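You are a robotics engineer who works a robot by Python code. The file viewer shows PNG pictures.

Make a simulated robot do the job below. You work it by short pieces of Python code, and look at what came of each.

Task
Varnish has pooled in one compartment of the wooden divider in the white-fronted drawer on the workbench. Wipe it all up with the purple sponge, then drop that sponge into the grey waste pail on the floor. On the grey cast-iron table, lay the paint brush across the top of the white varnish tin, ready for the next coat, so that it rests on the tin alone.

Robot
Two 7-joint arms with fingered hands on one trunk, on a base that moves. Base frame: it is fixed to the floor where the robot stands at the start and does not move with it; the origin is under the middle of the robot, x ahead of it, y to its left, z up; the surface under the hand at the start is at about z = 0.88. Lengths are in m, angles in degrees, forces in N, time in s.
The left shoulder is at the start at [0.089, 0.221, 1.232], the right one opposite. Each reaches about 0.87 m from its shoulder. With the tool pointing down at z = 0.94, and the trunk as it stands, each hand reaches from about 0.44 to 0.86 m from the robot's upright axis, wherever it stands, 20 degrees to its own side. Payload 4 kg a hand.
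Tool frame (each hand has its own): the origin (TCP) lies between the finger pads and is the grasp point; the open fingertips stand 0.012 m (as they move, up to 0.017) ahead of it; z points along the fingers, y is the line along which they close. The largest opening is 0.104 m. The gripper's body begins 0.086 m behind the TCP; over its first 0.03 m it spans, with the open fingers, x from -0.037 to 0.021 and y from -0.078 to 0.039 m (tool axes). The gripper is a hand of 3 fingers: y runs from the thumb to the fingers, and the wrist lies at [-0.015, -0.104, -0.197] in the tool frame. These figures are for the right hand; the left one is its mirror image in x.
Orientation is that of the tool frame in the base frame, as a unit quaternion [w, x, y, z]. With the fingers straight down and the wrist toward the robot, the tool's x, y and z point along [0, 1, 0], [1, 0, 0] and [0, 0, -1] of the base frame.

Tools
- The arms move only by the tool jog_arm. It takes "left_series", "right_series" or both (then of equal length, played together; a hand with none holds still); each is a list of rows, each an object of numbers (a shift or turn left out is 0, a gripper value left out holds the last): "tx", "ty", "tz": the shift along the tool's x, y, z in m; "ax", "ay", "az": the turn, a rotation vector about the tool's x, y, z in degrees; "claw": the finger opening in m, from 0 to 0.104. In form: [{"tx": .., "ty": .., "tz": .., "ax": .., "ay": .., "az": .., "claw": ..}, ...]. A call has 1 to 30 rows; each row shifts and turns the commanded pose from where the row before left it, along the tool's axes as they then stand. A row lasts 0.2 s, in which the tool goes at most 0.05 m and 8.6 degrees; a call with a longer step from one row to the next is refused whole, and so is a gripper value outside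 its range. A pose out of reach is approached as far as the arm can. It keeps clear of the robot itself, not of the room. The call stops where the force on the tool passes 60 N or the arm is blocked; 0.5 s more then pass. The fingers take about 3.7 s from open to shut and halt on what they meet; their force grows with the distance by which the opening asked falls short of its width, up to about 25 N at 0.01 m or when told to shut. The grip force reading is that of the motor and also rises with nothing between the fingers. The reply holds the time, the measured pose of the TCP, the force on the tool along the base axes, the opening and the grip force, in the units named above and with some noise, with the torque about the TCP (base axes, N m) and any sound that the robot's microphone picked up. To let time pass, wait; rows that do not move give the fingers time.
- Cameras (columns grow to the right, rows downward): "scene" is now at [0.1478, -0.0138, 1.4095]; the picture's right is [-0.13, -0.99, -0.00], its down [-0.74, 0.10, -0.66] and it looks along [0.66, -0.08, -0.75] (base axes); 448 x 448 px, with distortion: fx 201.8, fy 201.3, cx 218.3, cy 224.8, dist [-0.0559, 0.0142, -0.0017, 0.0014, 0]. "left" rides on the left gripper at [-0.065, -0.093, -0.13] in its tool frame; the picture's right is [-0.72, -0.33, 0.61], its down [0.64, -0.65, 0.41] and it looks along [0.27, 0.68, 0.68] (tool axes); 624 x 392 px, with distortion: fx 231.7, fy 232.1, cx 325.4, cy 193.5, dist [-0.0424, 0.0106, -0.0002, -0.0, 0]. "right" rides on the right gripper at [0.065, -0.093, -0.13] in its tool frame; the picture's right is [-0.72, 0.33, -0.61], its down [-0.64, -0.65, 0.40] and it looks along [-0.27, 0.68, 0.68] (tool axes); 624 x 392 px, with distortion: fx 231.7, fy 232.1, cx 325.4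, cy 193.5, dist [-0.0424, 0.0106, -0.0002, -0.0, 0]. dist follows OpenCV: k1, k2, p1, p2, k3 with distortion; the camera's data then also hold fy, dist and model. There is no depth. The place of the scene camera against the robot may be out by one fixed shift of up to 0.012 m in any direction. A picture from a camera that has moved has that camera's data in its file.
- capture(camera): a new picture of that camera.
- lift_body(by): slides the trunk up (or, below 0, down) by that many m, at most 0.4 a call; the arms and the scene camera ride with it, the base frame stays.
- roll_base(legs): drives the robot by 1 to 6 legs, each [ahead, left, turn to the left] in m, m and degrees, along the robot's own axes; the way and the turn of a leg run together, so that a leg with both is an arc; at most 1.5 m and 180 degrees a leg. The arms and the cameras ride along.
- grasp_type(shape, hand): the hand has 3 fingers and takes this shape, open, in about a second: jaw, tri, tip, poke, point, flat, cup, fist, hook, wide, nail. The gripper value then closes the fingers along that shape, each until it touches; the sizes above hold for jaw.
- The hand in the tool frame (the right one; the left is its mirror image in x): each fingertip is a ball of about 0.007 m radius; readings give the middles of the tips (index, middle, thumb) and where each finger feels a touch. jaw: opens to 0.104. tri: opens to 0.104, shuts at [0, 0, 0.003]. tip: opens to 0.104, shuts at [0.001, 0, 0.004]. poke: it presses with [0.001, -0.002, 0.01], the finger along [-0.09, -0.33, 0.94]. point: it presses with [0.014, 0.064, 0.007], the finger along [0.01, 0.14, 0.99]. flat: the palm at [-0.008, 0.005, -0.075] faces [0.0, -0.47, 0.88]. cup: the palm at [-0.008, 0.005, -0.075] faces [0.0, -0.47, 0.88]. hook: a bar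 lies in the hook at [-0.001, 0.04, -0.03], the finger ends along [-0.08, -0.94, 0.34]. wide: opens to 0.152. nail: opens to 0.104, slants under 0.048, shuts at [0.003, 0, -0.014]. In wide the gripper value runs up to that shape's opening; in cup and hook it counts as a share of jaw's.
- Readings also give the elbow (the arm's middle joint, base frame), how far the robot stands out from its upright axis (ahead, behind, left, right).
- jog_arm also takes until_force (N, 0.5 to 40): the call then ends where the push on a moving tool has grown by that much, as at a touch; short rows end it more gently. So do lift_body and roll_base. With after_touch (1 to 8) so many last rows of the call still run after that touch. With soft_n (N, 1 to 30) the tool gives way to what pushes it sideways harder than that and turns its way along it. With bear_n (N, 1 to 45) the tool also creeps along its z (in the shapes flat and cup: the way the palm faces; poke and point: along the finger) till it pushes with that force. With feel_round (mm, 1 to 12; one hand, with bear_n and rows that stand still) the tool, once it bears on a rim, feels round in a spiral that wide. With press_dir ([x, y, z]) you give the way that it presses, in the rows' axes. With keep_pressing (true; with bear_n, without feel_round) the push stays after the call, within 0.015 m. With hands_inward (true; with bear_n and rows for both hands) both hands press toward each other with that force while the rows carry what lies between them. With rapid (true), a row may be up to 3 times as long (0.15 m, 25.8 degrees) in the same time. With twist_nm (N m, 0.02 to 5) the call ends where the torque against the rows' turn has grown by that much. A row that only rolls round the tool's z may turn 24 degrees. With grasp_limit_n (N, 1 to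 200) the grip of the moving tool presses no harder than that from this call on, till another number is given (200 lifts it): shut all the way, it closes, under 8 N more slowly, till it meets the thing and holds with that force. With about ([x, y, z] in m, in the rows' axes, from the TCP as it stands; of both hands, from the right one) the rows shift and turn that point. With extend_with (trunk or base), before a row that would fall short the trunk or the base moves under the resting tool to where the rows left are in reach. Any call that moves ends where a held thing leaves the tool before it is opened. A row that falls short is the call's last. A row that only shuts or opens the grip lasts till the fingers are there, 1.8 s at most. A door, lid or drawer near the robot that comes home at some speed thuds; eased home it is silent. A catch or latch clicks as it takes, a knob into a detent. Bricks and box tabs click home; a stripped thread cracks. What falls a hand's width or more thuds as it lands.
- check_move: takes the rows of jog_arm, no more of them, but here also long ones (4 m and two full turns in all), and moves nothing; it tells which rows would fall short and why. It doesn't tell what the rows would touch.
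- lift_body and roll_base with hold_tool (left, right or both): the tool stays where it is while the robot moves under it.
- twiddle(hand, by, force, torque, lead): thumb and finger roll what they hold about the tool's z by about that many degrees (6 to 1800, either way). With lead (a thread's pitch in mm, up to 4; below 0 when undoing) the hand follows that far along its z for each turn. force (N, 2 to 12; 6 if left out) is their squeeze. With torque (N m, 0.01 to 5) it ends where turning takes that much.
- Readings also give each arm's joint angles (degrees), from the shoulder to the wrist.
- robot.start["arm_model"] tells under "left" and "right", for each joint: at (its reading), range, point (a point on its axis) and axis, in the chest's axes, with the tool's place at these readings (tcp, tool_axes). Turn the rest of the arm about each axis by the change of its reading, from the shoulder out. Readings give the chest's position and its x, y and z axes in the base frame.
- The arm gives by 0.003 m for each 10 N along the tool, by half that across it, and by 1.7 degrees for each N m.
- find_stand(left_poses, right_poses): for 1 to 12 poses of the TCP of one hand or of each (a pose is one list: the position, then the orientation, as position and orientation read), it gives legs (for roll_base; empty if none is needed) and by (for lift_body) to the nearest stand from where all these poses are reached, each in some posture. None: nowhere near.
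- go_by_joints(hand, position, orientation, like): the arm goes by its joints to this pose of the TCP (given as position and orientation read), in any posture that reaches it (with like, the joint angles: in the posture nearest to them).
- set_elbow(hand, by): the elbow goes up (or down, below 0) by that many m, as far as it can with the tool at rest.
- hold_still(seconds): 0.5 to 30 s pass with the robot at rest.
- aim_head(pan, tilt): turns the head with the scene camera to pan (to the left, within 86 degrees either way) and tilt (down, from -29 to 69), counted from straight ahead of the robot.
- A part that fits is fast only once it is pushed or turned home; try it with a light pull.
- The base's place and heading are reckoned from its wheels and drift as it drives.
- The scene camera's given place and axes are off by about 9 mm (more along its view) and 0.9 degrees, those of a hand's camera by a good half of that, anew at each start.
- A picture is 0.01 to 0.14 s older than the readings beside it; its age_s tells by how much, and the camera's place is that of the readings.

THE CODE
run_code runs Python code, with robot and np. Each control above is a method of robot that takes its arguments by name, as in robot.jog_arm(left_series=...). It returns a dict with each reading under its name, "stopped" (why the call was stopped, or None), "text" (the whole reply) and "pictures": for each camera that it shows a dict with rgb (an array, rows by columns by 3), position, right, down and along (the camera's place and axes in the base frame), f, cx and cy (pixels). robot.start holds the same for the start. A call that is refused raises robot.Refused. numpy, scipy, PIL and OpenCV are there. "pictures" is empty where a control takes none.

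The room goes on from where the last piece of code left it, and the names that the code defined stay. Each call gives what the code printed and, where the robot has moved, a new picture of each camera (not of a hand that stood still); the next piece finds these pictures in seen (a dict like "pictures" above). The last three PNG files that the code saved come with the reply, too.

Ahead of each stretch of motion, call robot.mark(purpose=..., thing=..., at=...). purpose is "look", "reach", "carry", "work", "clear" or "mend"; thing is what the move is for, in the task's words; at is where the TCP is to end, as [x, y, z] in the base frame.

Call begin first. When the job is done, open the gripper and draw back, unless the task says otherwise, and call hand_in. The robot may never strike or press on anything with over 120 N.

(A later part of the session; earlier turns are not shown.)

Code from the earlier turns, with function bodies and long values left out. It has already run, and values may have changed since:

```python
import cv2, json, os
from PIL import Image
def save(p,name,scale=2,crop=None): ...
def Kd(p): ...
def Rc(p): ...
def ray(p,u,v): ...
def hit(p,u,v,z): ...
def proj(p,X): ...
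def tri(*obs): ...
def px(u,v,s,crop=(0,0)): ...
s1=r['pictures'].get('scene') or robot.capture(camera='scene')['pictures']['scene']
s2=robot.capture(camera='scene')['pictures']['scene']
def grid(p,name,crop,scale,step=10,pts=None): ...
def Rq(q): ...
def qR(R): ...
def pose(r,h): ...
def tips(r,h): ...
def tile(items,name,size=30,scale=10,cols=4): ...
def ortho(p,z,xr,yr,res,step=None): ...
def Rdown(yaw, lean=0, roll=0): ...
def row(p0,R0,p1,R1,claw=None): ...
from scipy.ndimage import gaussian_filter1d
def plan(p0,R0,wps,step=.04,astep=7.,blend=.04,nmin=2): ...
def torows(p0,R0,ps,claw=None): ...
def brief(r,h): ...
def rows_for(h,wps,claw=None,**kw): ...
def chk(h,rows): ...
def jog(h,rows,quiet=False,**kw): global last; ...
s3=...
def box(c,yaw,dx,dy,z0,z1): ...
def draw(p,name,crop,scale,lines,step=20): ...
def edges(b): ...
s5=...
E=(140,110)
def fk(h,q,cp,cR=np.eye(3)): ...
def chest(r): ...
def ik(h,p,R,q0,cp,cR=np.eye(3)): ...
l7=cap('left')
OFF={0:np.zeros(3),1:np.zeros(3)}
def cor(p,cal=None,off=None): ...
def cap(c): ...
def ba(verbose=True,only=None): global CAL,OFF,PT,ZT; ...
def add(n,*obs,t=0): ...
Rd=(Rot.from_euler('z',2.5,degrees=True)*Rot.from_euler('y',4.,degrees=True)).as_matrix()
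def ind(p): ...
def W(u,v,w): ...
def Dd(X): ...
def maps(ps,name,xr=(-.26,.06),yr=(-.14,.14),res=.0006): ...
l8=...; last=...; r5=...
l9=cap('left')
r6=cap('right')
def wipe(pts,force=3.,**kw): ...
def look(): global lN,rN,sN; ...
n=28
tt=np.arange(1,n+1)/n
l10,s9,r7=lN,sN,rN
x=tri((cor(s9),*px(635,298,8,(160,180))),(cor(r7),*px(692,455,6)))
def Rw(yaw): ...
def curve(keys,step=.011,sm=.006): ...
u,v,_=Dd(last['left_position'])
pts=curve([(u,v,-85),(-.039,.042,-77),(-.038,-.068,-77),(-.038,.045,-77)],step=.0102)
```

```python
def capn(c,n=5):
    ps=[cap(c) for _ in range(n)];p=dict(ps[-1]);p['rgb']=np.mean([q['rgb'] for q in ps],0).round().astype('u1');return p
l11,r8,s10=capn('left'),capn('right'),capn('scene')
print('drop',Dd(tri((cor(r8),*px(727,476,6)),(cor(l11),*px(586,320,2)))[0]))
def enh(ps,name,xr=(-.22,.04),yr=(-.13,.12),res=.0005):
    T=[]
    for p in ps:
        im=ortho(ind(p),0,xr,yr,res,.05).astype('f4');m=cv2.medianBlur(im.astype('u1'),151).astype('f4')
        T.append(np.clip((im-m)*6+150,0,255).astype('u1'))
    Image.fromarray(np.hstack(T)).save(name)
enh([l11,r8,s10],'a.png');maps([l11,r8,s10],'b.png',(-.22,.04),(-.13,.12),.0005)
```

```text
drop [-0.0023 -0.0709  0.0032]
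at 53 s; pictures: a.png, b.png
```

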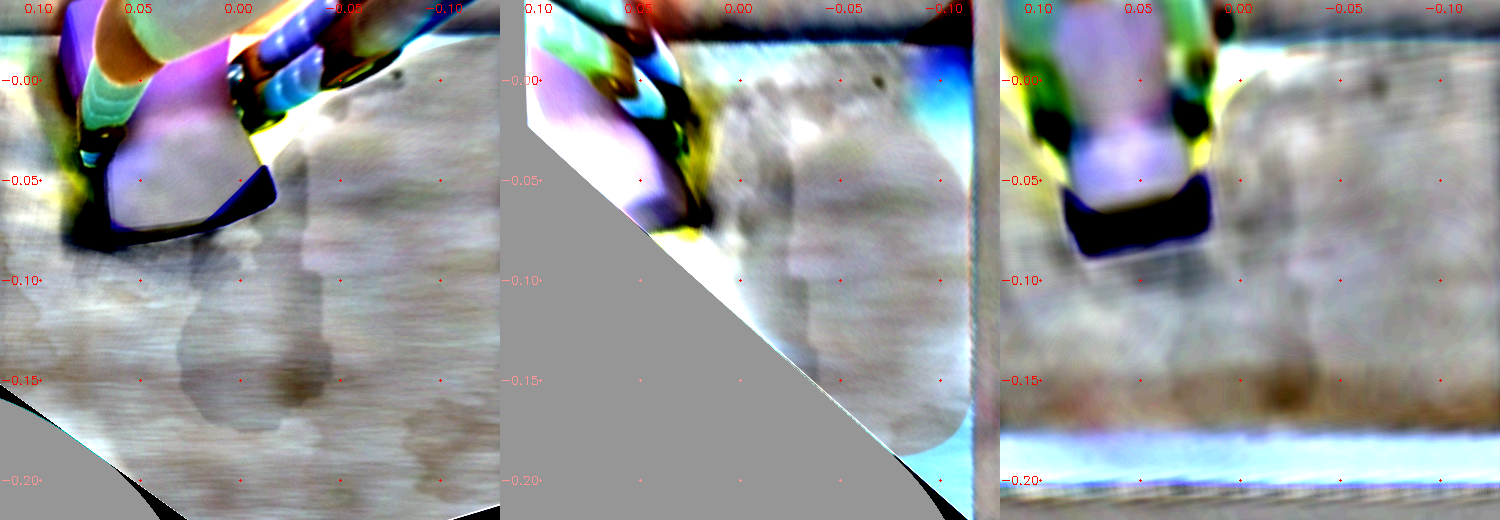

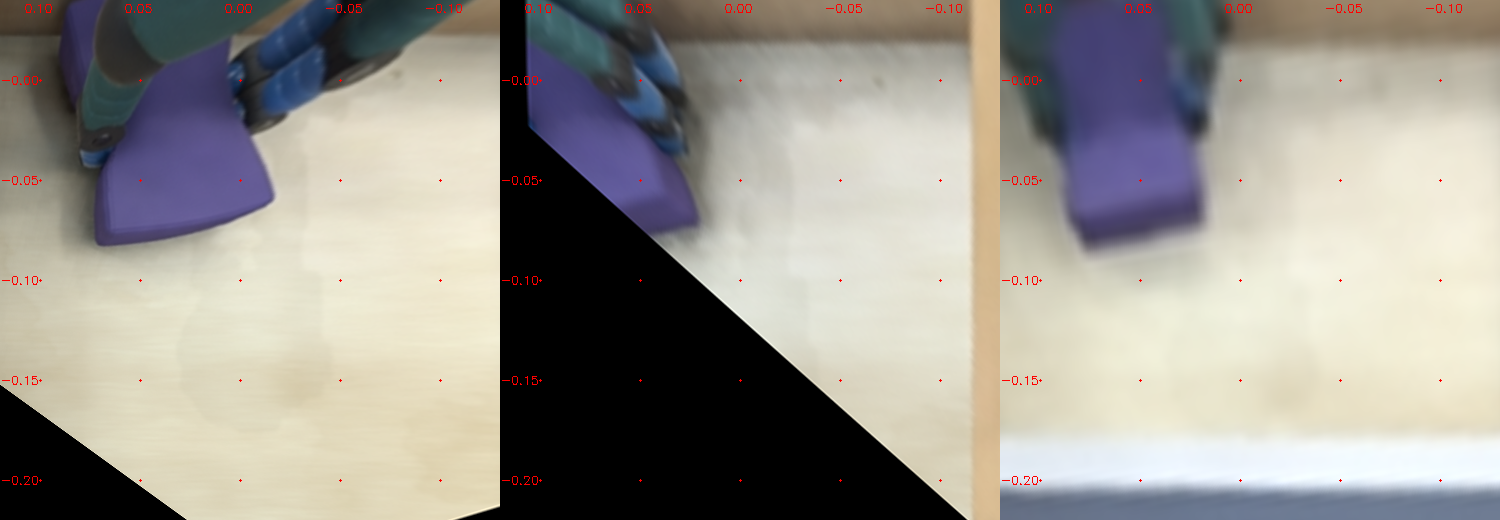

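```python
def Rw(yaw): return Rd@Rdown(yaw,lean=1)
u,v,_=Dd(last['left_position'])
pts=curve([(u,v,-77),(-.037,-.092,-76),(-.04,-.05,-77),(-.075,-.022,-82),(-.148,-.026,-85),(-.148,.022,-85)],step=.0125)
print(len(pts))
wipe(pts,2.5)
l12,r9,s11=capn('left'),capn('right'),capn('scene')
enh([l12,r9,s11],'a.png');save(l12,'b.png',2);grid(r9,'c.png',(0,0,200,150),6)
```

```text
28
stopped: None | t 58.7
  left_position [0.6389, 0.5429, 0.9322]
  left_orientation [0.011, 0.997, 0.066, -0.031]
  left_wrist_force [-0.6, -1.3, 3.4]
  left_wrist_torque [0.07, 0.05, 0.01]
  left_opening 0.0316
  left_gripper_force 0.4
  left_shape jaw
  left_fingertips [[-0.0062, 0.0204, 0.0045], [0.0112, 0.0203, 0.005], [0.0005, -0.0316, 0.0023]]
  left_touch [None, None, [-0.0042, -0.0358, 0.0131]]
  left_joint angles [49.5, 48.7, -63.5, 78.8, 105.5, -53.4, -59.3]
  left_elbow [0.3908, 0.8227, 1.2203]
  left joints allow a turn about the tool's z of [120.0, -210.0]
  trunk travel left (down, up) [-0.754, 0.186]
  robot x, y, heading [0.0797, 0.4093, -0.1]
  stands out [0.626, 0.314, 0.484, 0.577]
[-0.1491  0.0223  0.0134]
at 59 s; pictures: scene, left, a.png, b.png, c.png
```

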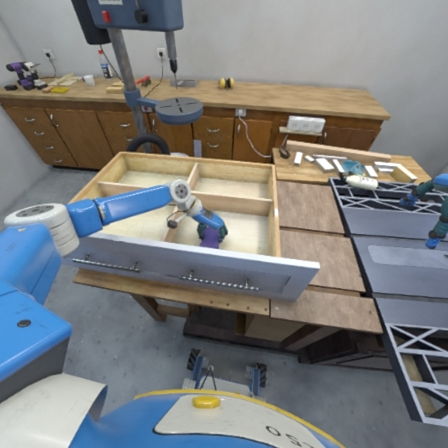

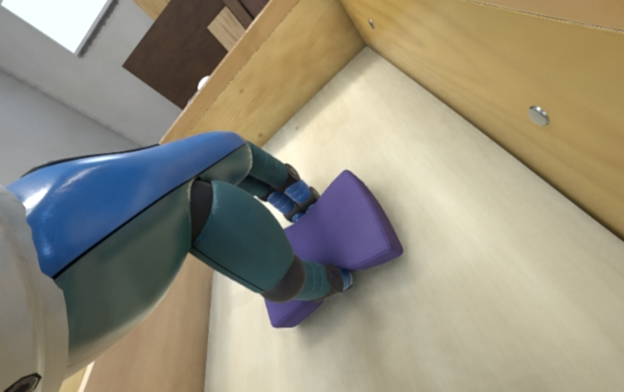

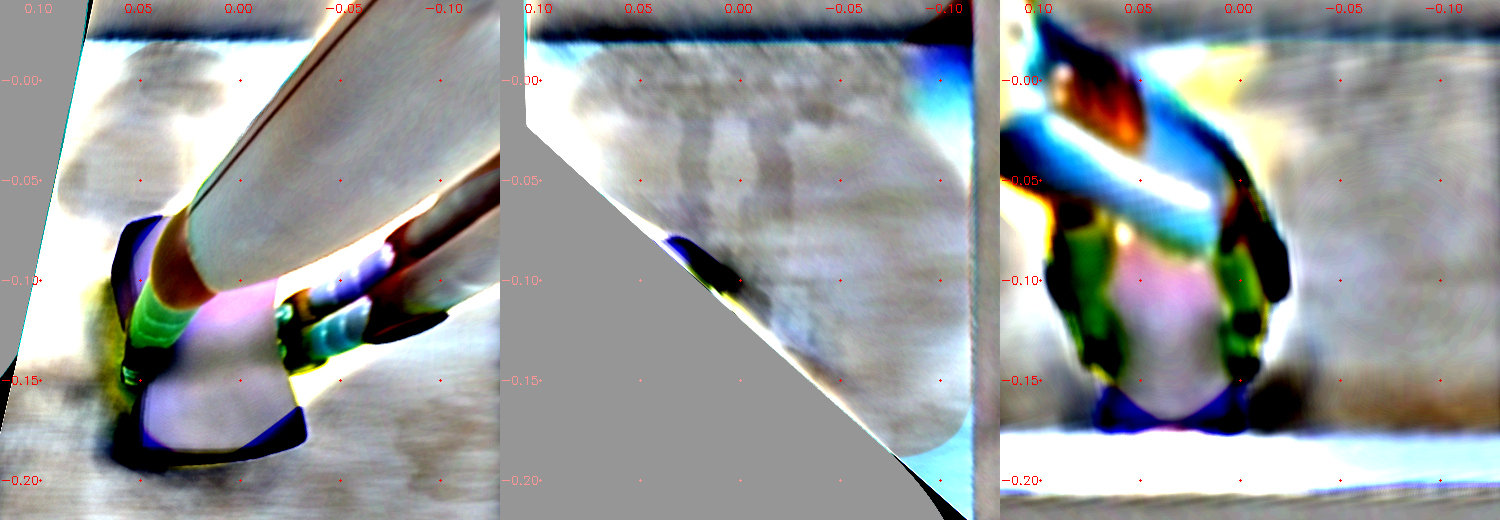

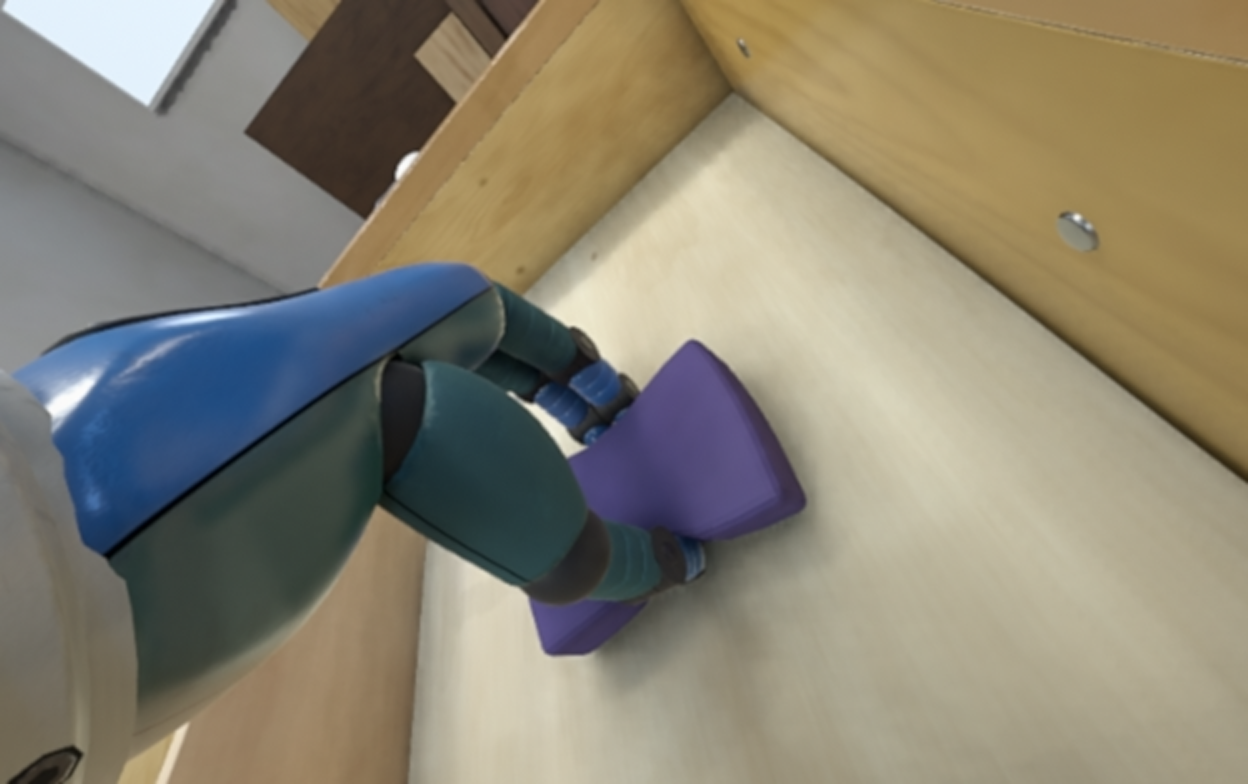

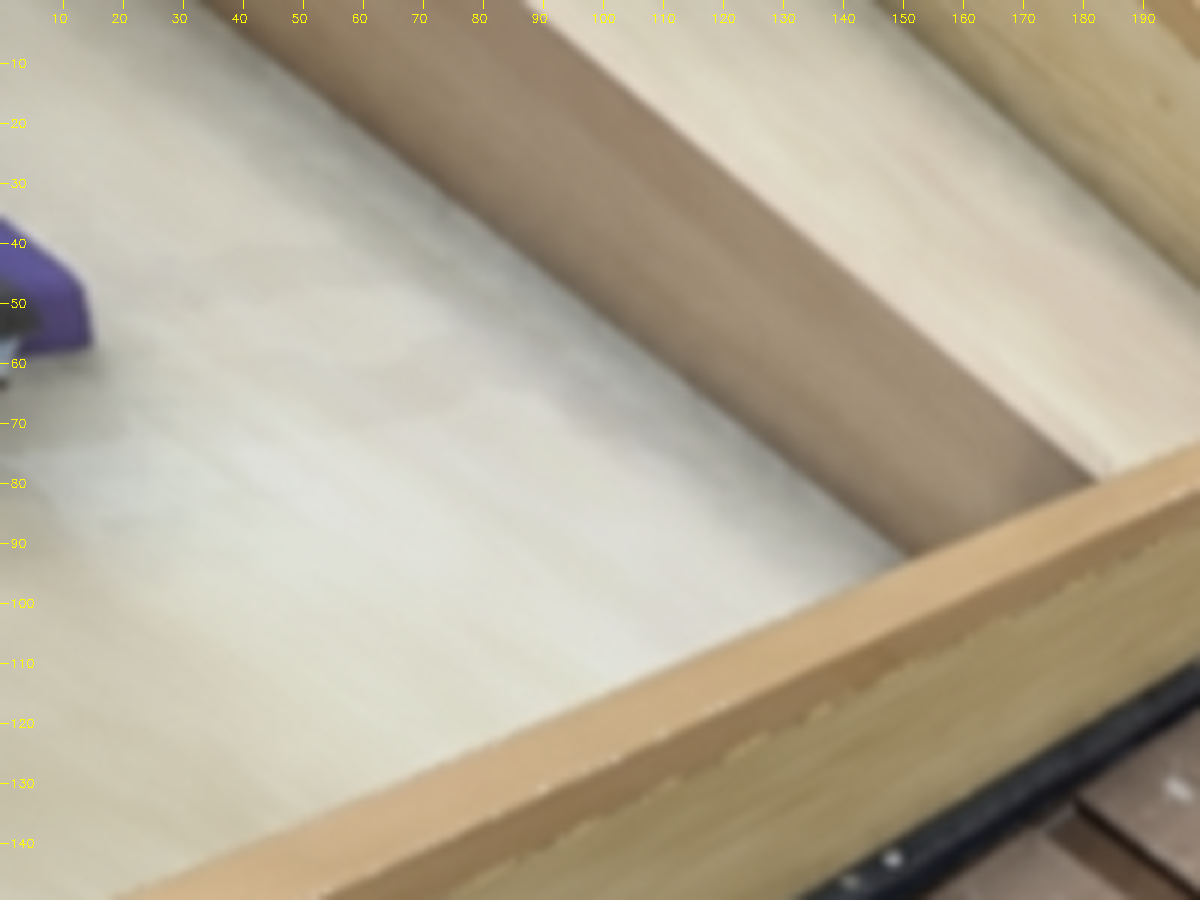

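```python
def prof(p,u0,u1,v0=-.07,v1=.06):
    im=ortho(ind(p),0,(u0,u1),(v0,v1),.001).astype('f4').mean(0)[::-1];return im
import matplotlib;matplotlib.use('Agg')
import matplotlib.pyplot as plt
fig,ax=plt.subplots(3,1,figsize=(11,11))
for a,(u0,u1) in zip(ax,[(-.055,-.038),(-.078,-.062),(-.012,-.002)]):
    for nm,p in(('r6 full',r6),('r7',r7),('r8',r8),('r9',r9)):
        y=prof(p,u0,u1)[:,2];x=-.07+.001*np.arange(1,len(y)+1);a.plot(x,y/y[25:35].mean() if u0<-.02 else y/y[:5].mean(),label=nm)
    a.set_ylim(.6,1.08);a.grid();a.legend();a.set_title(str((u0,u1)))
plt.savefig('a.png')
```

```text
Traceback (most recent call last):
  File "code30", line 4, in <module>
    import matplotlib;matplotlib.use('Agg')
    ^^^^^^^^^^^^^^^^^
ModuleNotFoundError: No module named 'matplotlib'
at 59 s; pictures: none, as the robot has not moved
```

```python
np.set_printoptions(linewidth=250)
for (u0,u1) in [(-.055,-.038),(-.078,-.062),(-.115,-.1)]:
    print((u0,u1),' v(mm):',np.arange(-58,42,4))
    for nm,p in(('r5',r5),('r7',r7),('r8',r8),('r9',r9)):
        y=prof(p,u0,u1,-.06,.04)[:100,2];y=y/y[15:25].mean();print(nm,np.round(y.reshape(-1,4).mean(1)*100,1))
```

```text
(-0.055, -0.038)  v(mm): [-58 -54 -50 -46 -42 -38 -34 -30 -26 -22 -18 -14 -10  -6  -2   2   6  10  14  18  22  26  30  34  38]
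r5 [100.5 100.  100.  100.2 100.4  99.7  99.3  98.4  86.   72.9  70.8  76.7  94.   96.6  96.2  95.7  95.6  95.5  87.5  66.9  60.   54.6  52.3  49.   55.8]
r7 [100.4 100.3 100.4 100.2 100.2  99.9  99.4  98.7  92.1  76.9  73.3  73.1  85.1  90.9  89.3  86.2  81.4  76.1  66.1  50.3  39.3  39.3  47.5  55.3  50.9]
r8 [101.6 101.1 100.7 100.4 100.3  99.8  99.2  98.9  95.4  92.   90.5  89.6  89.4  89.9  88.2  86.   83.1  78.3  70.5  57.7  48.5  45.8  47.2  50.9  57.1]
r9 [101.1 100.8 100.6 100.4 100.4  99.7  99.3  99.   96.7  94.9  94.9  94.7  95.7  97.8  97.8  97.4  96.9  96.4  95.2  93.2  92.5  92.   93.1  94.   93.5]
(-0.078, -0.062)  v(mm): [-58 -54 -50 -46 -42 -38 -34 -30 -26 -22 -18 -14 -10  -6  -2   2   6  10  14  18  22  26  30  34  38]
r5 [101.6 101.5 101.  100.6 100.3  99.7  99.2  97.5  82.4  69.2  67.8  67.   67.6  68.1  82.5  88.4  88.4  81.5  78.   59.9  35.   26.6  26.   27.6  23.7]
r7 [100.9 100.8 100.4 100.5 100.1  99.9  98.4  96.1  90.9  86.5  83.4  78.8  73.1  69.1  65.1  62.6  55.6  65.9  57.6  38.   32.2  33.9  25.1  23.1  33.7]
r8 [100.5 100.3  99.9  99.9 100.  100.  100.1 100.2  97.7  96.6  96.8  96.2  94.3  91.4  89.   90.9  88.7  82.2  71.6  63.4  54.3  54.5  54.6  53.4  51.6]
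r9 [ 99.8 100.  100.2 100.1 100.2  99.9  99.3  98.9  96.9  95.7  95.7  95.4  94.5  93.8  93.1  93.8  93.5  93.3  91.5  89.8  89.2  89.4  90.6  90.9  90.7]
(-0.115, -0.1)  v(mm): [-58 -54 -50 -46 -42 -38 -34 -30 -26 -22 -18 -14 -10  -6  -2   2   6  10  14  18  22  26  30  34  38]
r5 [105.9 104.9 103.8 102.6 101.3  99.1  90.8  75.6  69.3  66.6  64.8  64.4  63.8  63.   63.2  62.8  60.   54.7  31.9   5.5   0.    0.    0.    0.    0. ]
r7 [104.4 103.6 102.7 102.2 101.1  99.1  95.4  92.9  91.1  86.9  83.4  81.   77.3  66.8  56.9  46.3  33.8  29.8  16.2   5.4   0.3   0.    0.    0.    0. ]
r8 [100.3 100.1 100.  100.  100.1 100.   98.2  96.8  97.4  98.1  99.1  99.9 100.3 100.7 100.4  99.8  90.8  66.9  42.1  18.6   0.9   0.    0.    0.    0. ]
r9 [102.3 102.2 102.1 101.5 100.6  99.4  99.2  99.   97.8  96.4  93.5  87.9  83.3  78.4  72.1  62.1  53.1  34.8  18.6   5.6   0.4   0.    0.    0.    0. ]
at 59 s; pictures: none, as the robot has not moved
```

```python
u,v,w=Dd(last['left_position'])
goal=np.array([.60,.66,1.17])
rows=rows_for('left',[(W(u,v,.06),Rw(-85)),(W(u-.005,v+.02,.2),Rdown(-70)),(goal,Rdown(-40))],step=.035,blend=.06)
t=chk('left',rows);print(len(rows),t)
if t.startswith('every'):
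    robot.mark(purpose='carry',thing='purple sponge',at=list(goal))
    jog('left',rows)
    l13,r10,s12=capn('left',3),capn('right',3),capn('scene',3)
    save(s12,'a.png',3);save(l13,'b.png',2);maps([l13,r10,s12],'c.png',(-.28,.04),(-.19,.18),.0008)
```

```text
12 every row is in reach
left fingertips at the last pose, as now bent (base frame): [[0.613, 0.641, 1.164], [0.624, 0.654, 1.163], [0.576, 0.68, 1.165]]
stopped: None | t 62.1
  left_position [0.5981, 0.6597, 1.1709]
  left_orientation [-0.001, 0.907, 0.42, -0.002]
  left_wrist_force [0.2, 0.6, 0.0]
  left_wrist_torque [0.0, 0.04, 0.05]
  left_opening 0.0315
  left_gripper_force 0.5
  left_shape jaw
  left_fingertips [[-0.0062, 0.0204, 0.0045], [0.0112, 0.0203, 0.005], [-0.0004, -0.0322, 0.0041]]
  left_joint angles [57.2, 90.9, -55.0, 118.7, 95.2, -48.6, 2.4]
  left_elbow [0.2685, 0.9307, 1.3917]
  left joints allow a turn about the tool's z of [180.0, -160.0]
  trunk travel left (down, up) [-0.754, 0.186]
  robot x, y, heading [0.0797, 0.4093, -0.1]
  stands out [0.577, 0.314, 0.596, 0.576]
at 62 s; pictures: scene, left, a.png, b.png, c.png
```

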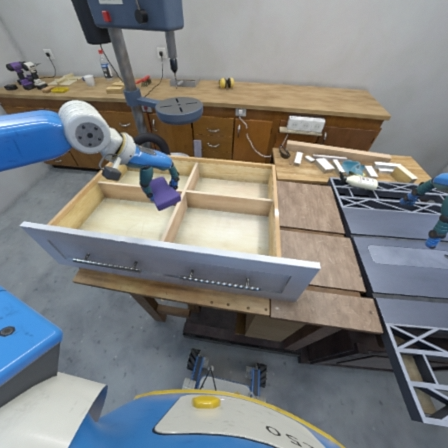

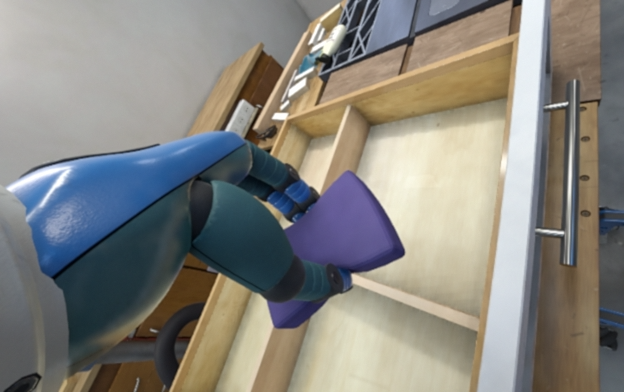

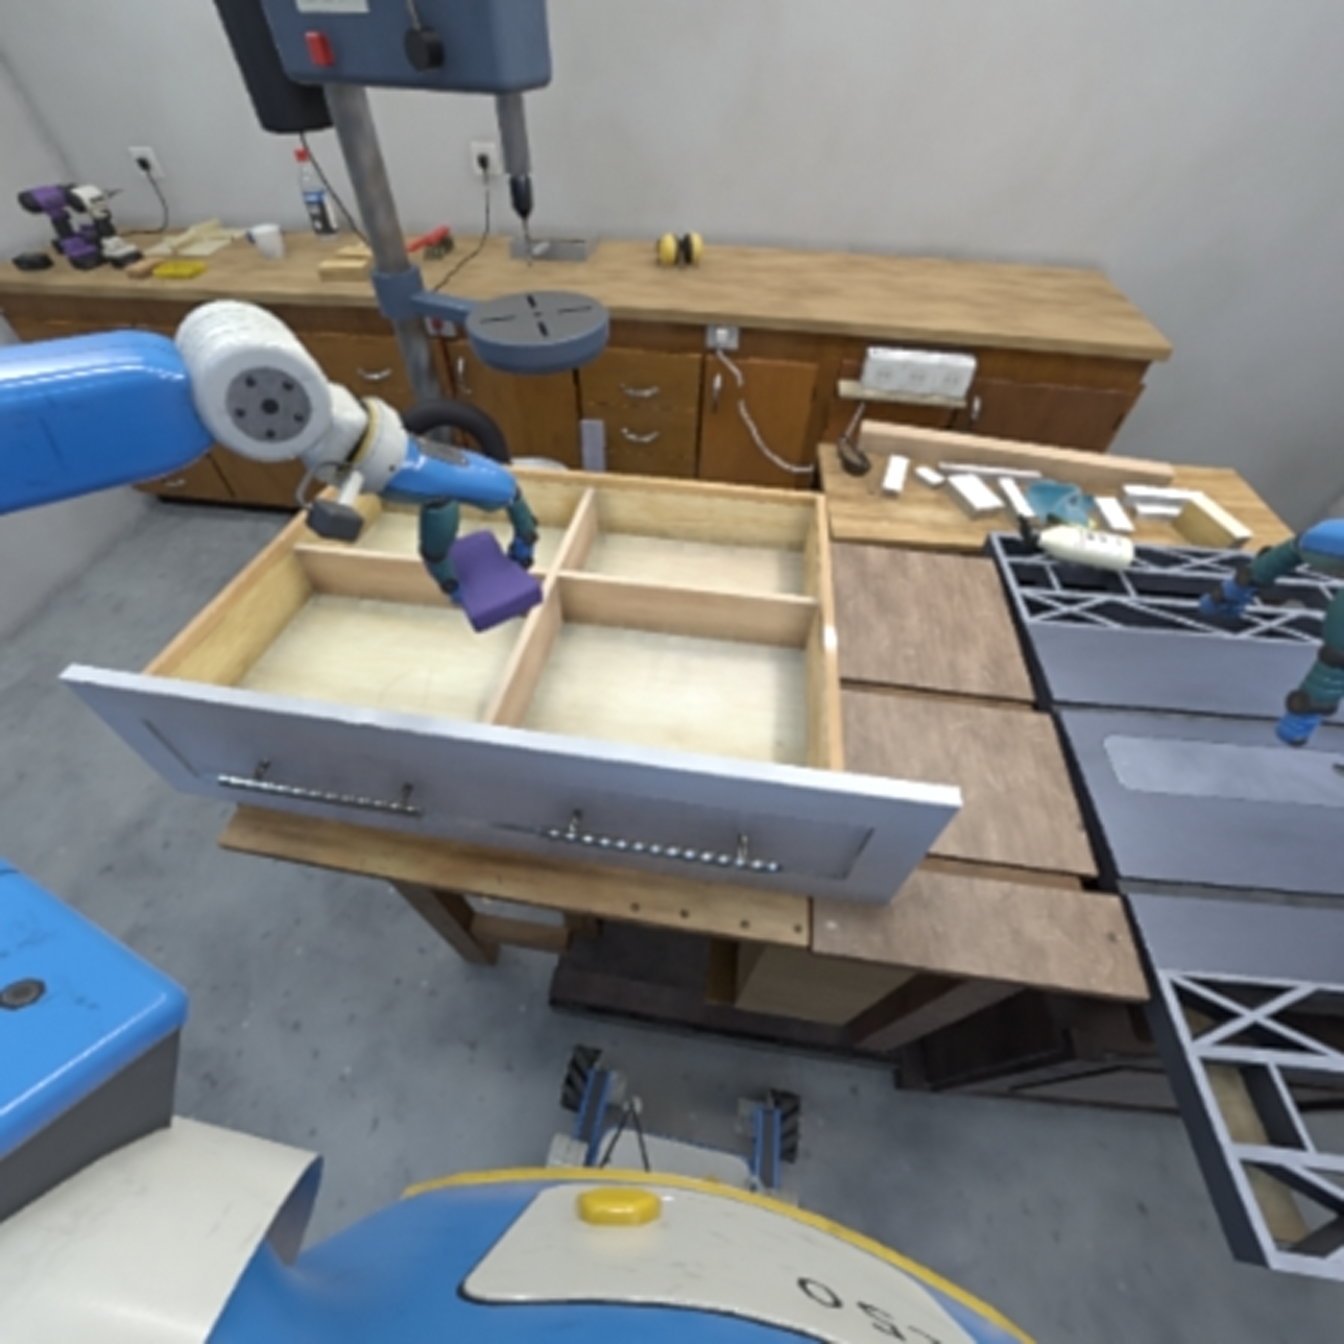

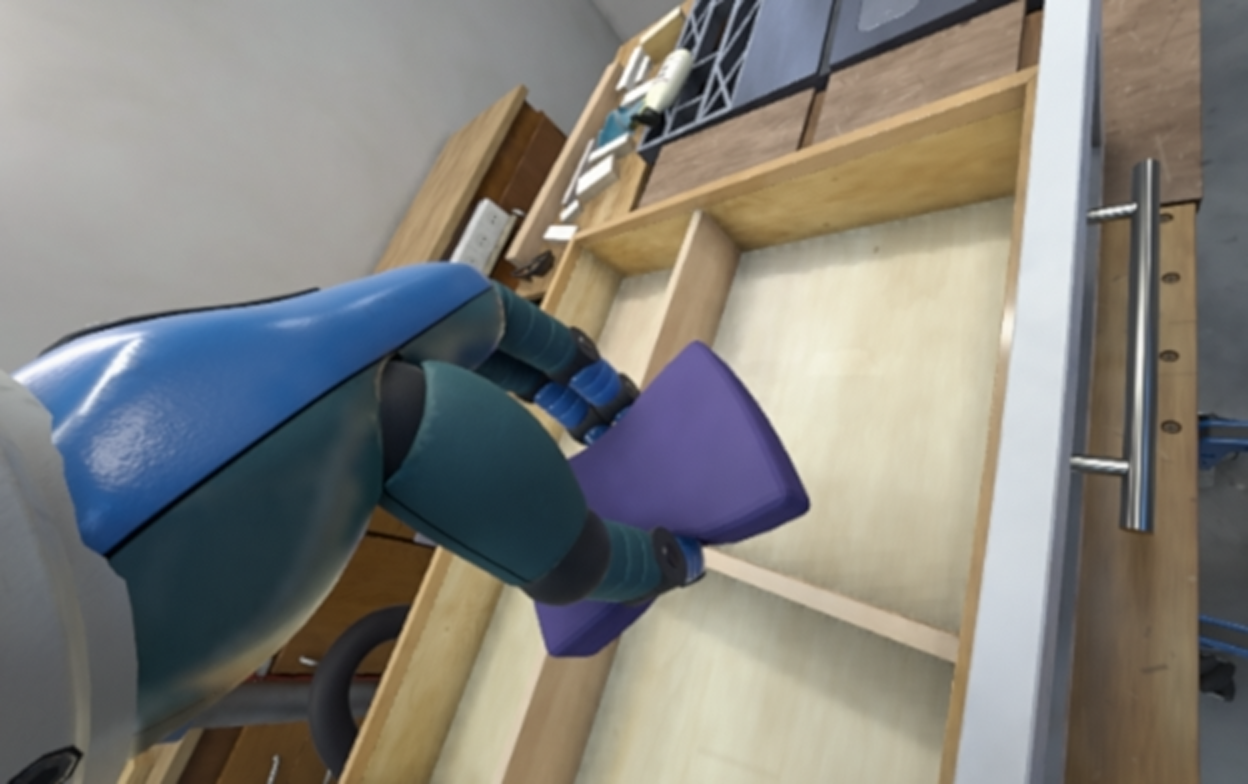

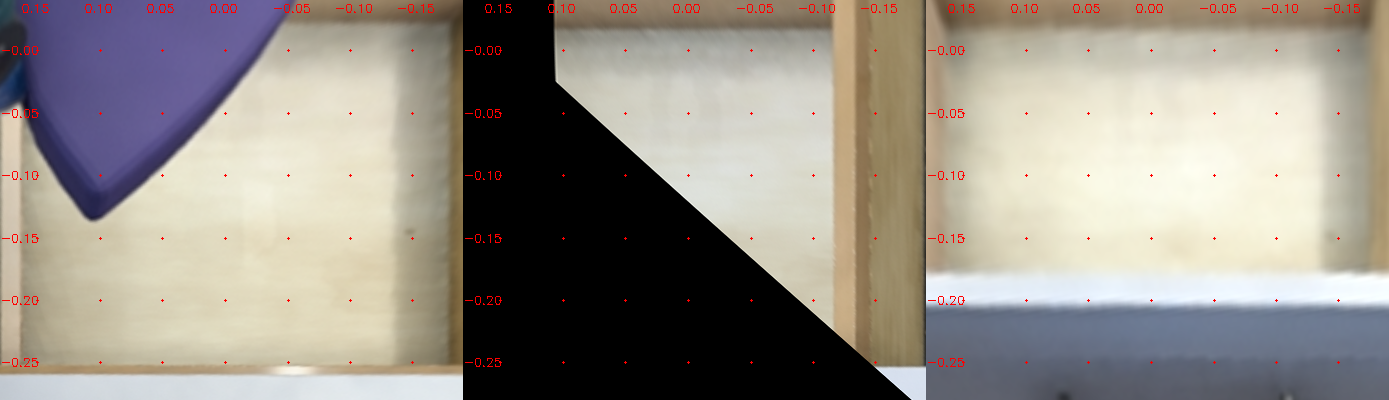

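```python
grid(s12,'a.png',(125,110,225,180),10)
print(tri((cor(s12),*px(535,459,3)),(cor(s5),*px(600,68,8,E))))
for z in(0,.3,.6,.8): print(hit(cor(s12),*px(535,459,3),z),hit(cor(s12),*px(568,467,3),z))
print('cabinet foot',hit(cor(s12),*px(160,500,3),0),hit(cor(s12),*px(290,510,3),0),'wall foot',hit(cor(s12),*px(0,640,3),0), hit(cor(s1),*px(200,553,3),0))
Image.fromarray(np.hstack([ortho(cor(c),0,(-1.,2.5),(-1.5,3.),.009,.5) for c in (s12,s3,s2)])).save('b.png')
grid(s2,'c.png',(348,150,448,400),4)
```

```text
(array([1.4132, 0.9678, 0.7635]), [0.002, 0.002])
[2.601  1.4964 0.    ] [2.5654 1.3261 0.    ]
[2.1357 1.2891 0.3   ] [2.1071 1.1523 0.3   ]
[1.6704 1.0818 0.6   ] [1.6488 0.9786 0.6   ]
[1.3602 0.9436 0.8   ] [1.3433 0.8627 0.8   ]
cabinet foot [1.9879 3.0557 0.    ] [2.0287 2.4132 0.    ] wall foot [1.1301 3.0323 0.    ] [-0.2269  2.9316 -0.    ]
at 62 s; pictures: a.png, b.png, c.png
```

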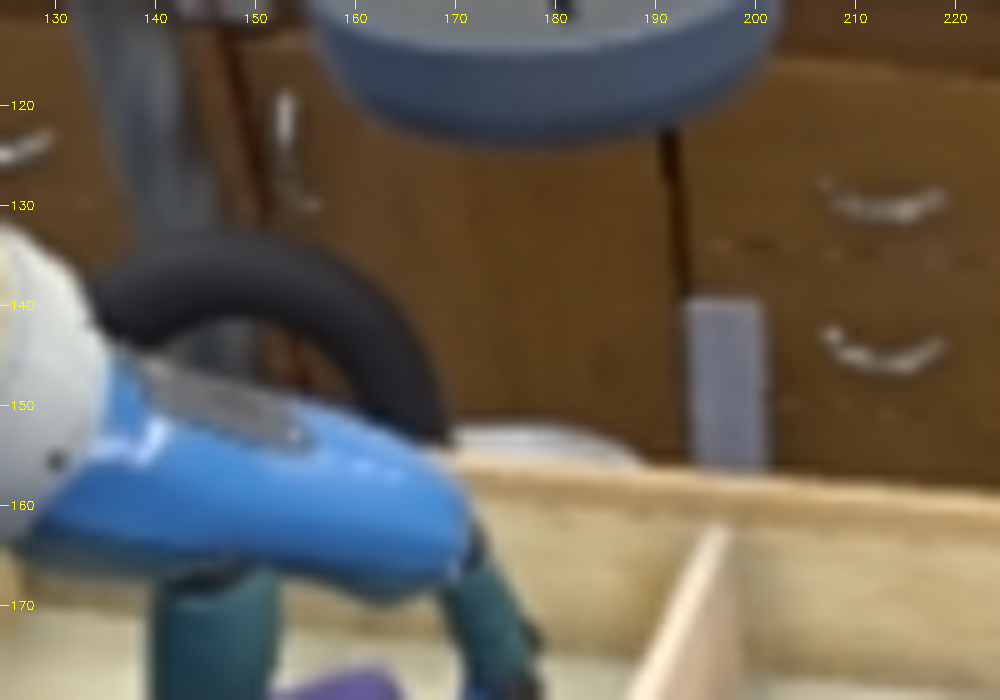

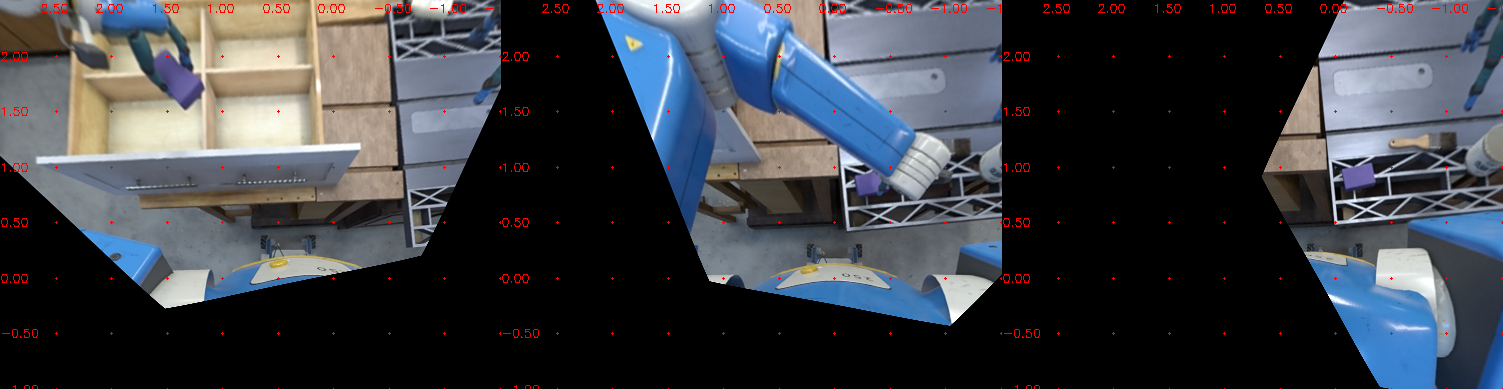

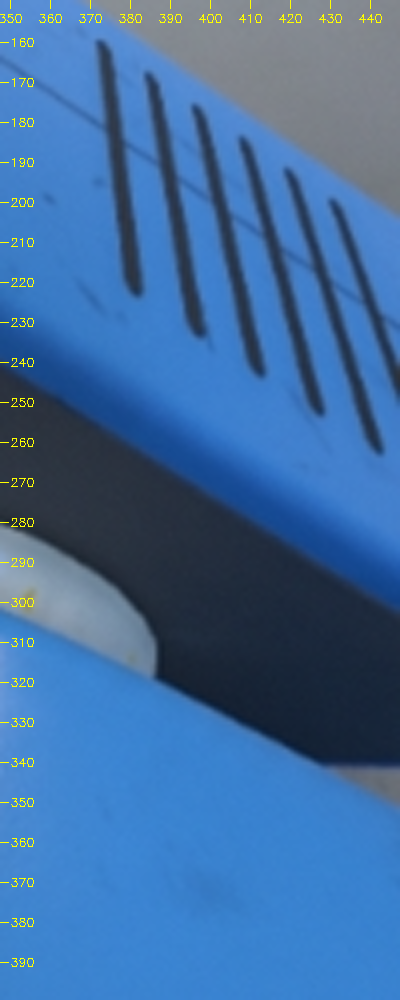

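```python
robot.mark(purpose='look',thing='grey waste pail')
last=robot.aim_head(pan=85,tilt=40)
s13=cap('scene');save(s13,'a.png',3)
```

```text
at 64 s; pictures: scene, a.png
```

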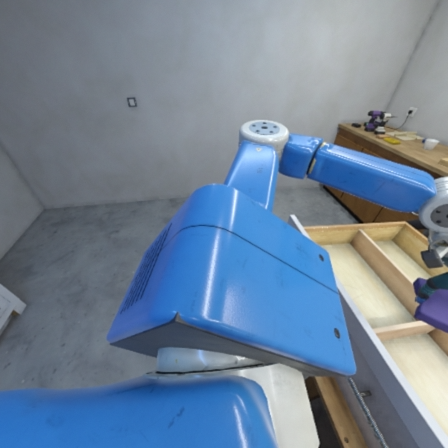

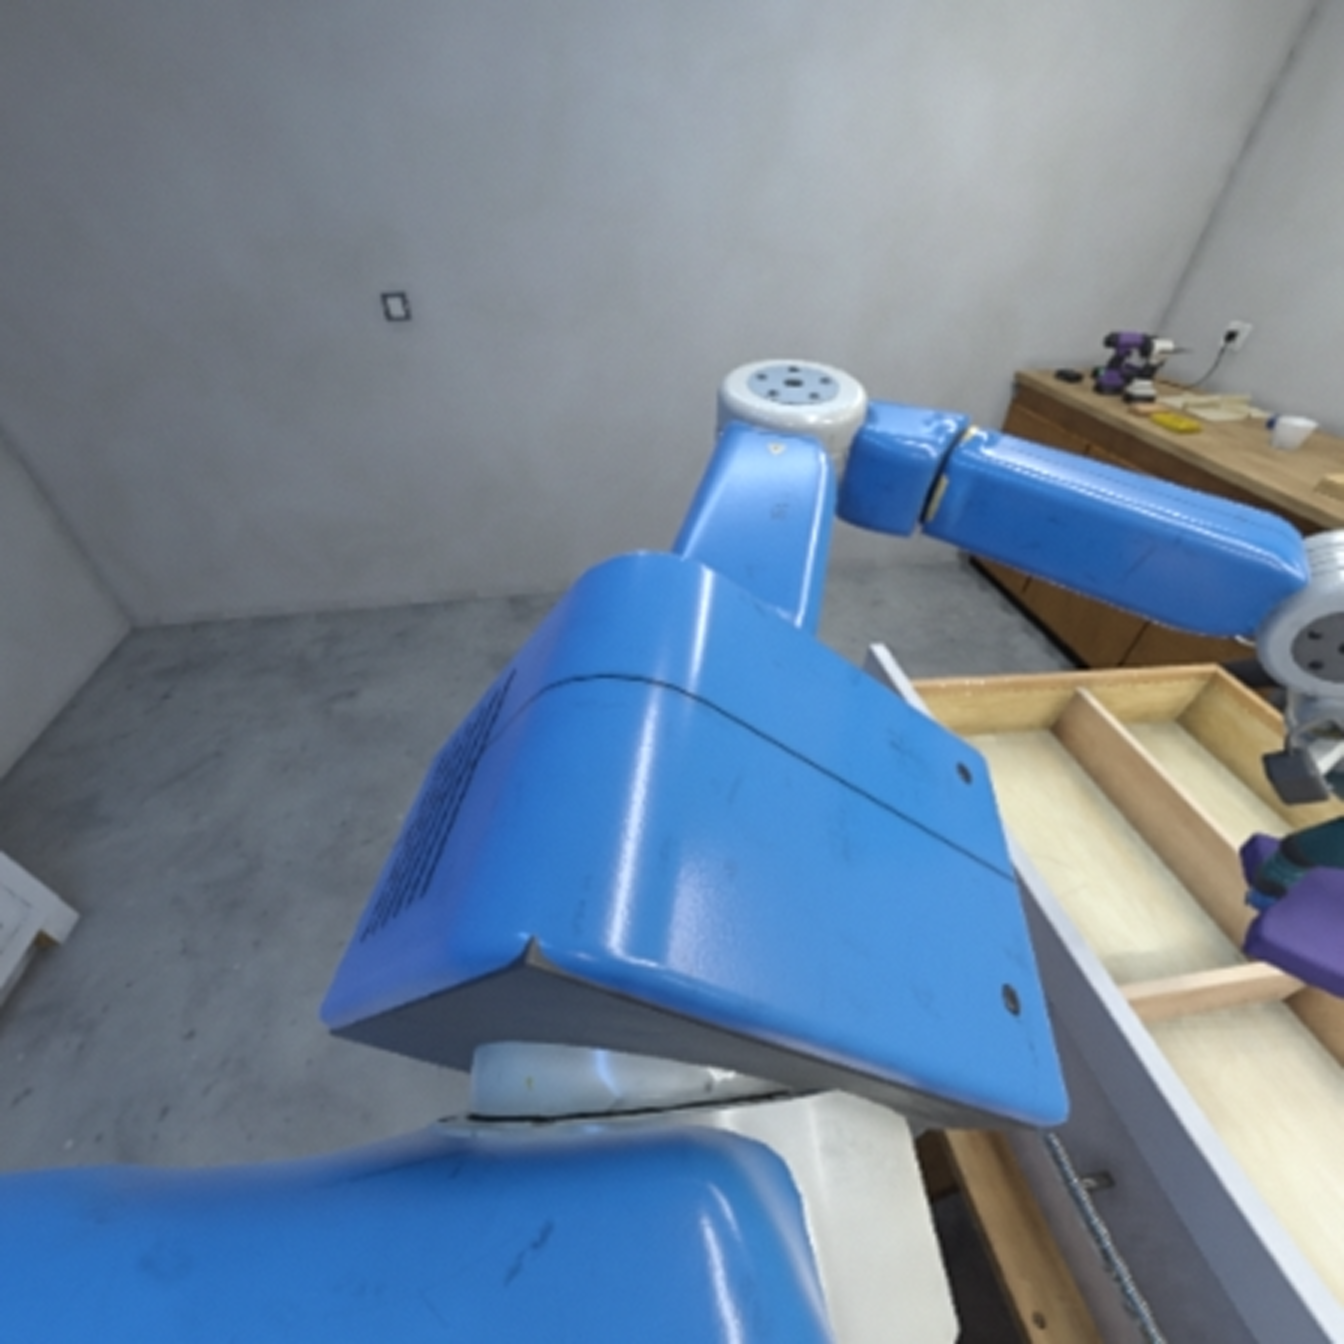

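```python
last=robot.aim_head(pan=-85,tilt=45)
s14=cap('scene');save(s14,'a.png',3)
Image.fromarray(np.hstack([ortho(cor(c),0,(-2.5,2.5),(-1.8,3.2),.008,.5) for c in (s13,s14)])).save('b.png')
```

```text
at 67 s; pictures: scene, a.png, b.png
```

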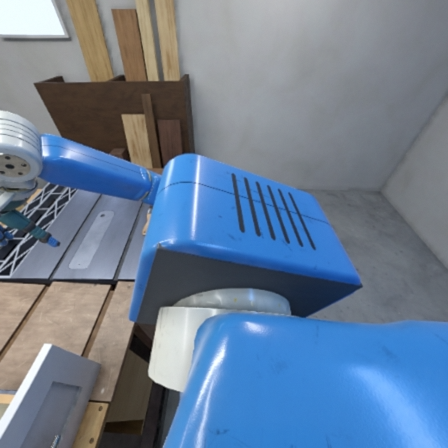

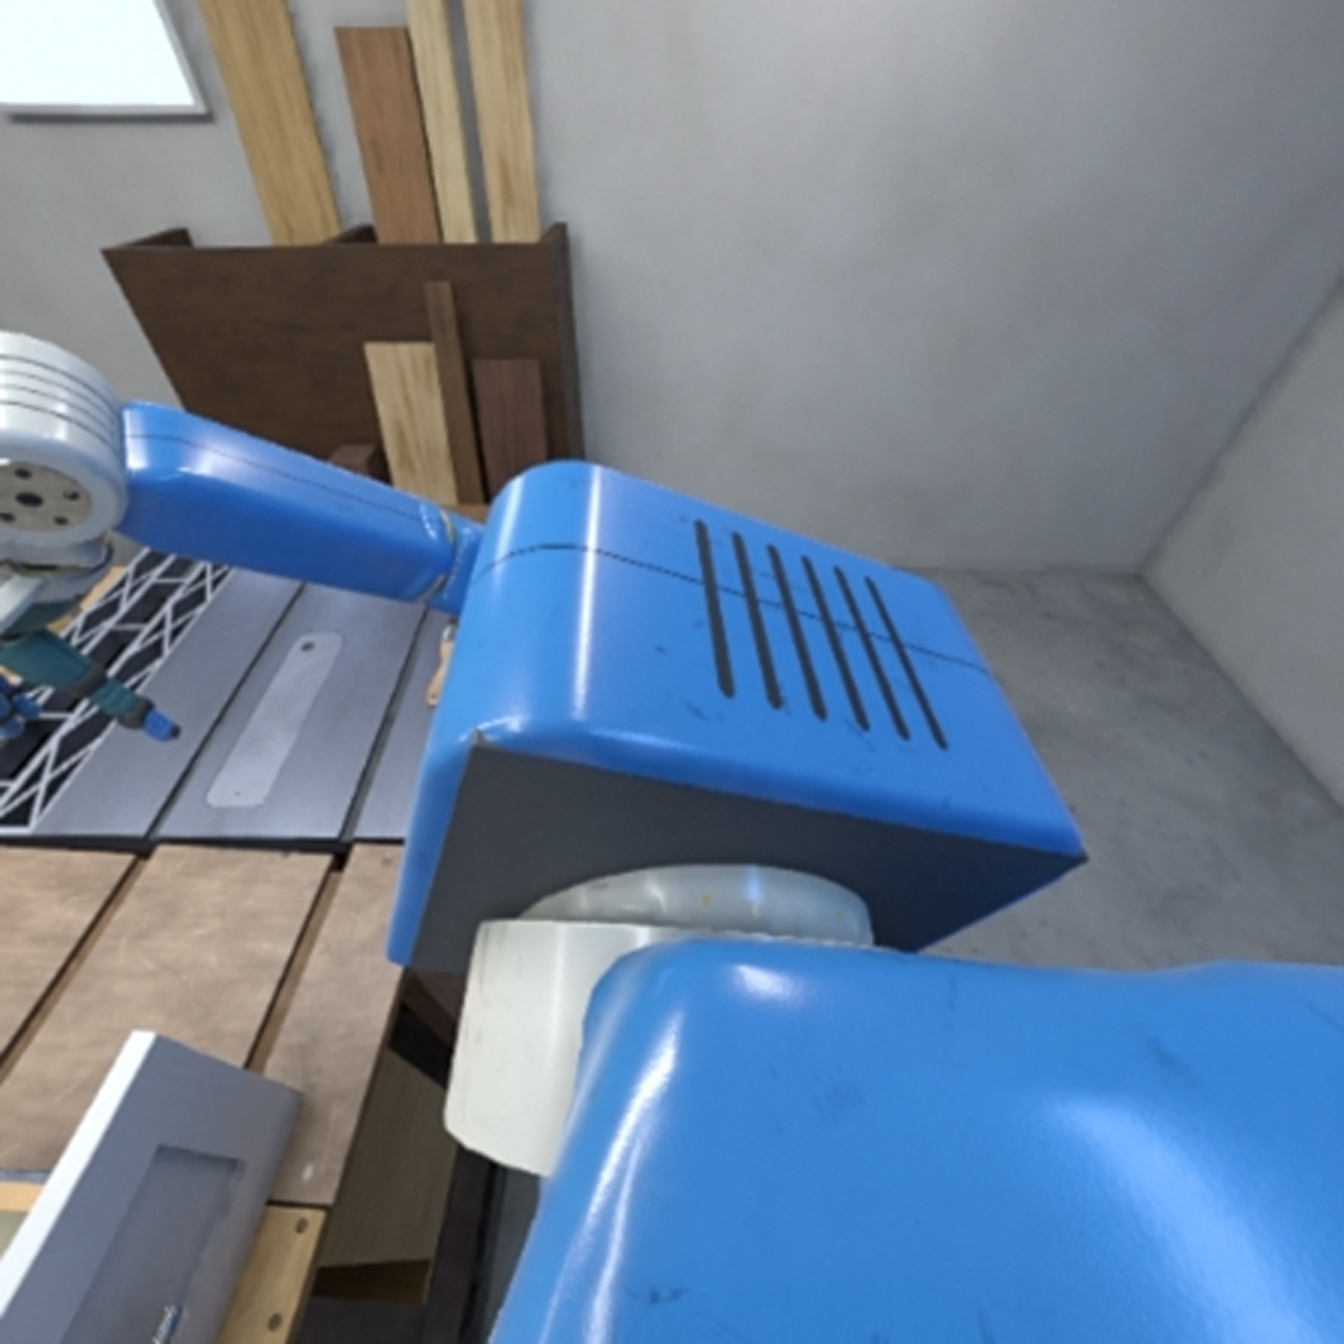

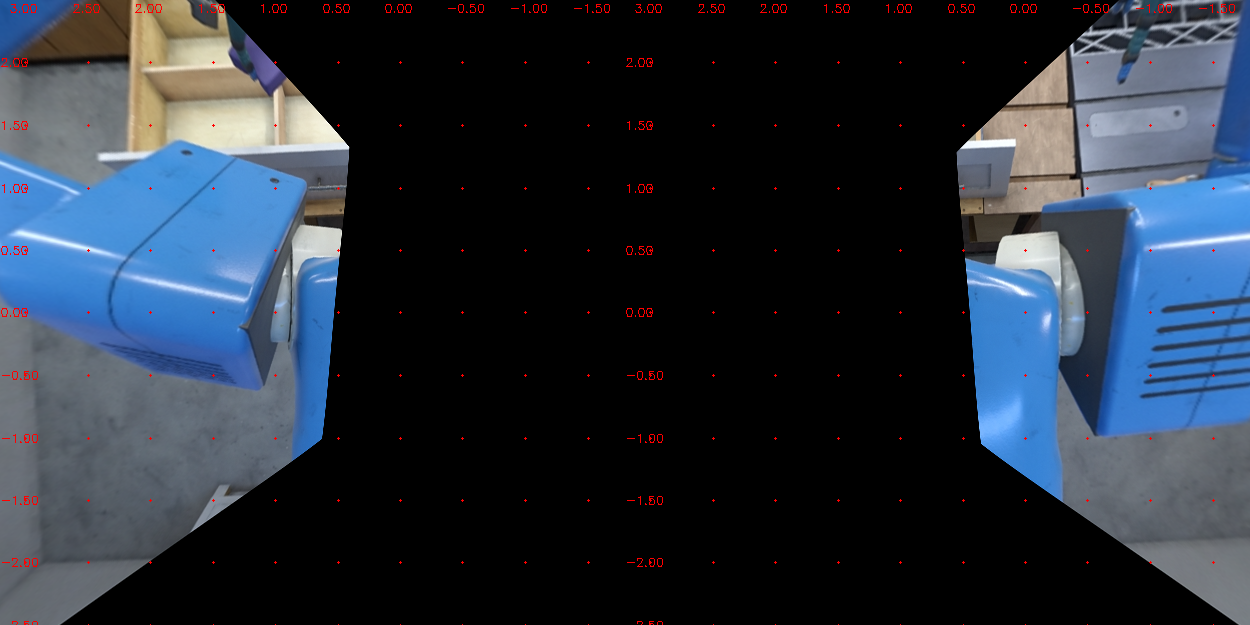

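```python
robot.mark(purpose='look',thing='grey waste pail')
last=robot.aim_head(pan=0,tilt=48)
last=robot.roll_base(legs=[[-.11,0,-15],[0,0,-110]]);brief(last,'left')
OFF[2]=np.zeros(3);ST=2
s15=cap('scene');save(s15,'a.png',3)
```

```text
stopped: None | t 74.8
  left_position [-0.166, -0.1401, 1.171]
  left_orientation [-0.002, 0.767, -0.642, 0.002]
  left_wrist_force [0.1, -0.2, -0.6]
  left_wrist_torque [-0.01, 0.02, 0.01]
  left_opening 0.0315
  left_gripper_force 0.8
  left_shape jaw
  left_fingertips [[-0.0062, 0.0204, 0.0045], [0.0112, 0.0203, 0.005], [-0.0004, -0.0322, 0.0041]]
  left_joint angles [57.3, 90.8, -55.1, 118.8, 95.1, -48.7, 2.5]
  left_elbow [0.251, -0.0572, 1.3911]
  trunk travel left (down, up) [-0.753, 0.187]
  robot x, y, heading [-0.0269, 0.4191, -129.5]
  stands out [0.577, 0.33, 0.595, 0.577]
at 75 s; pictures: scene, right, left, a.png
```

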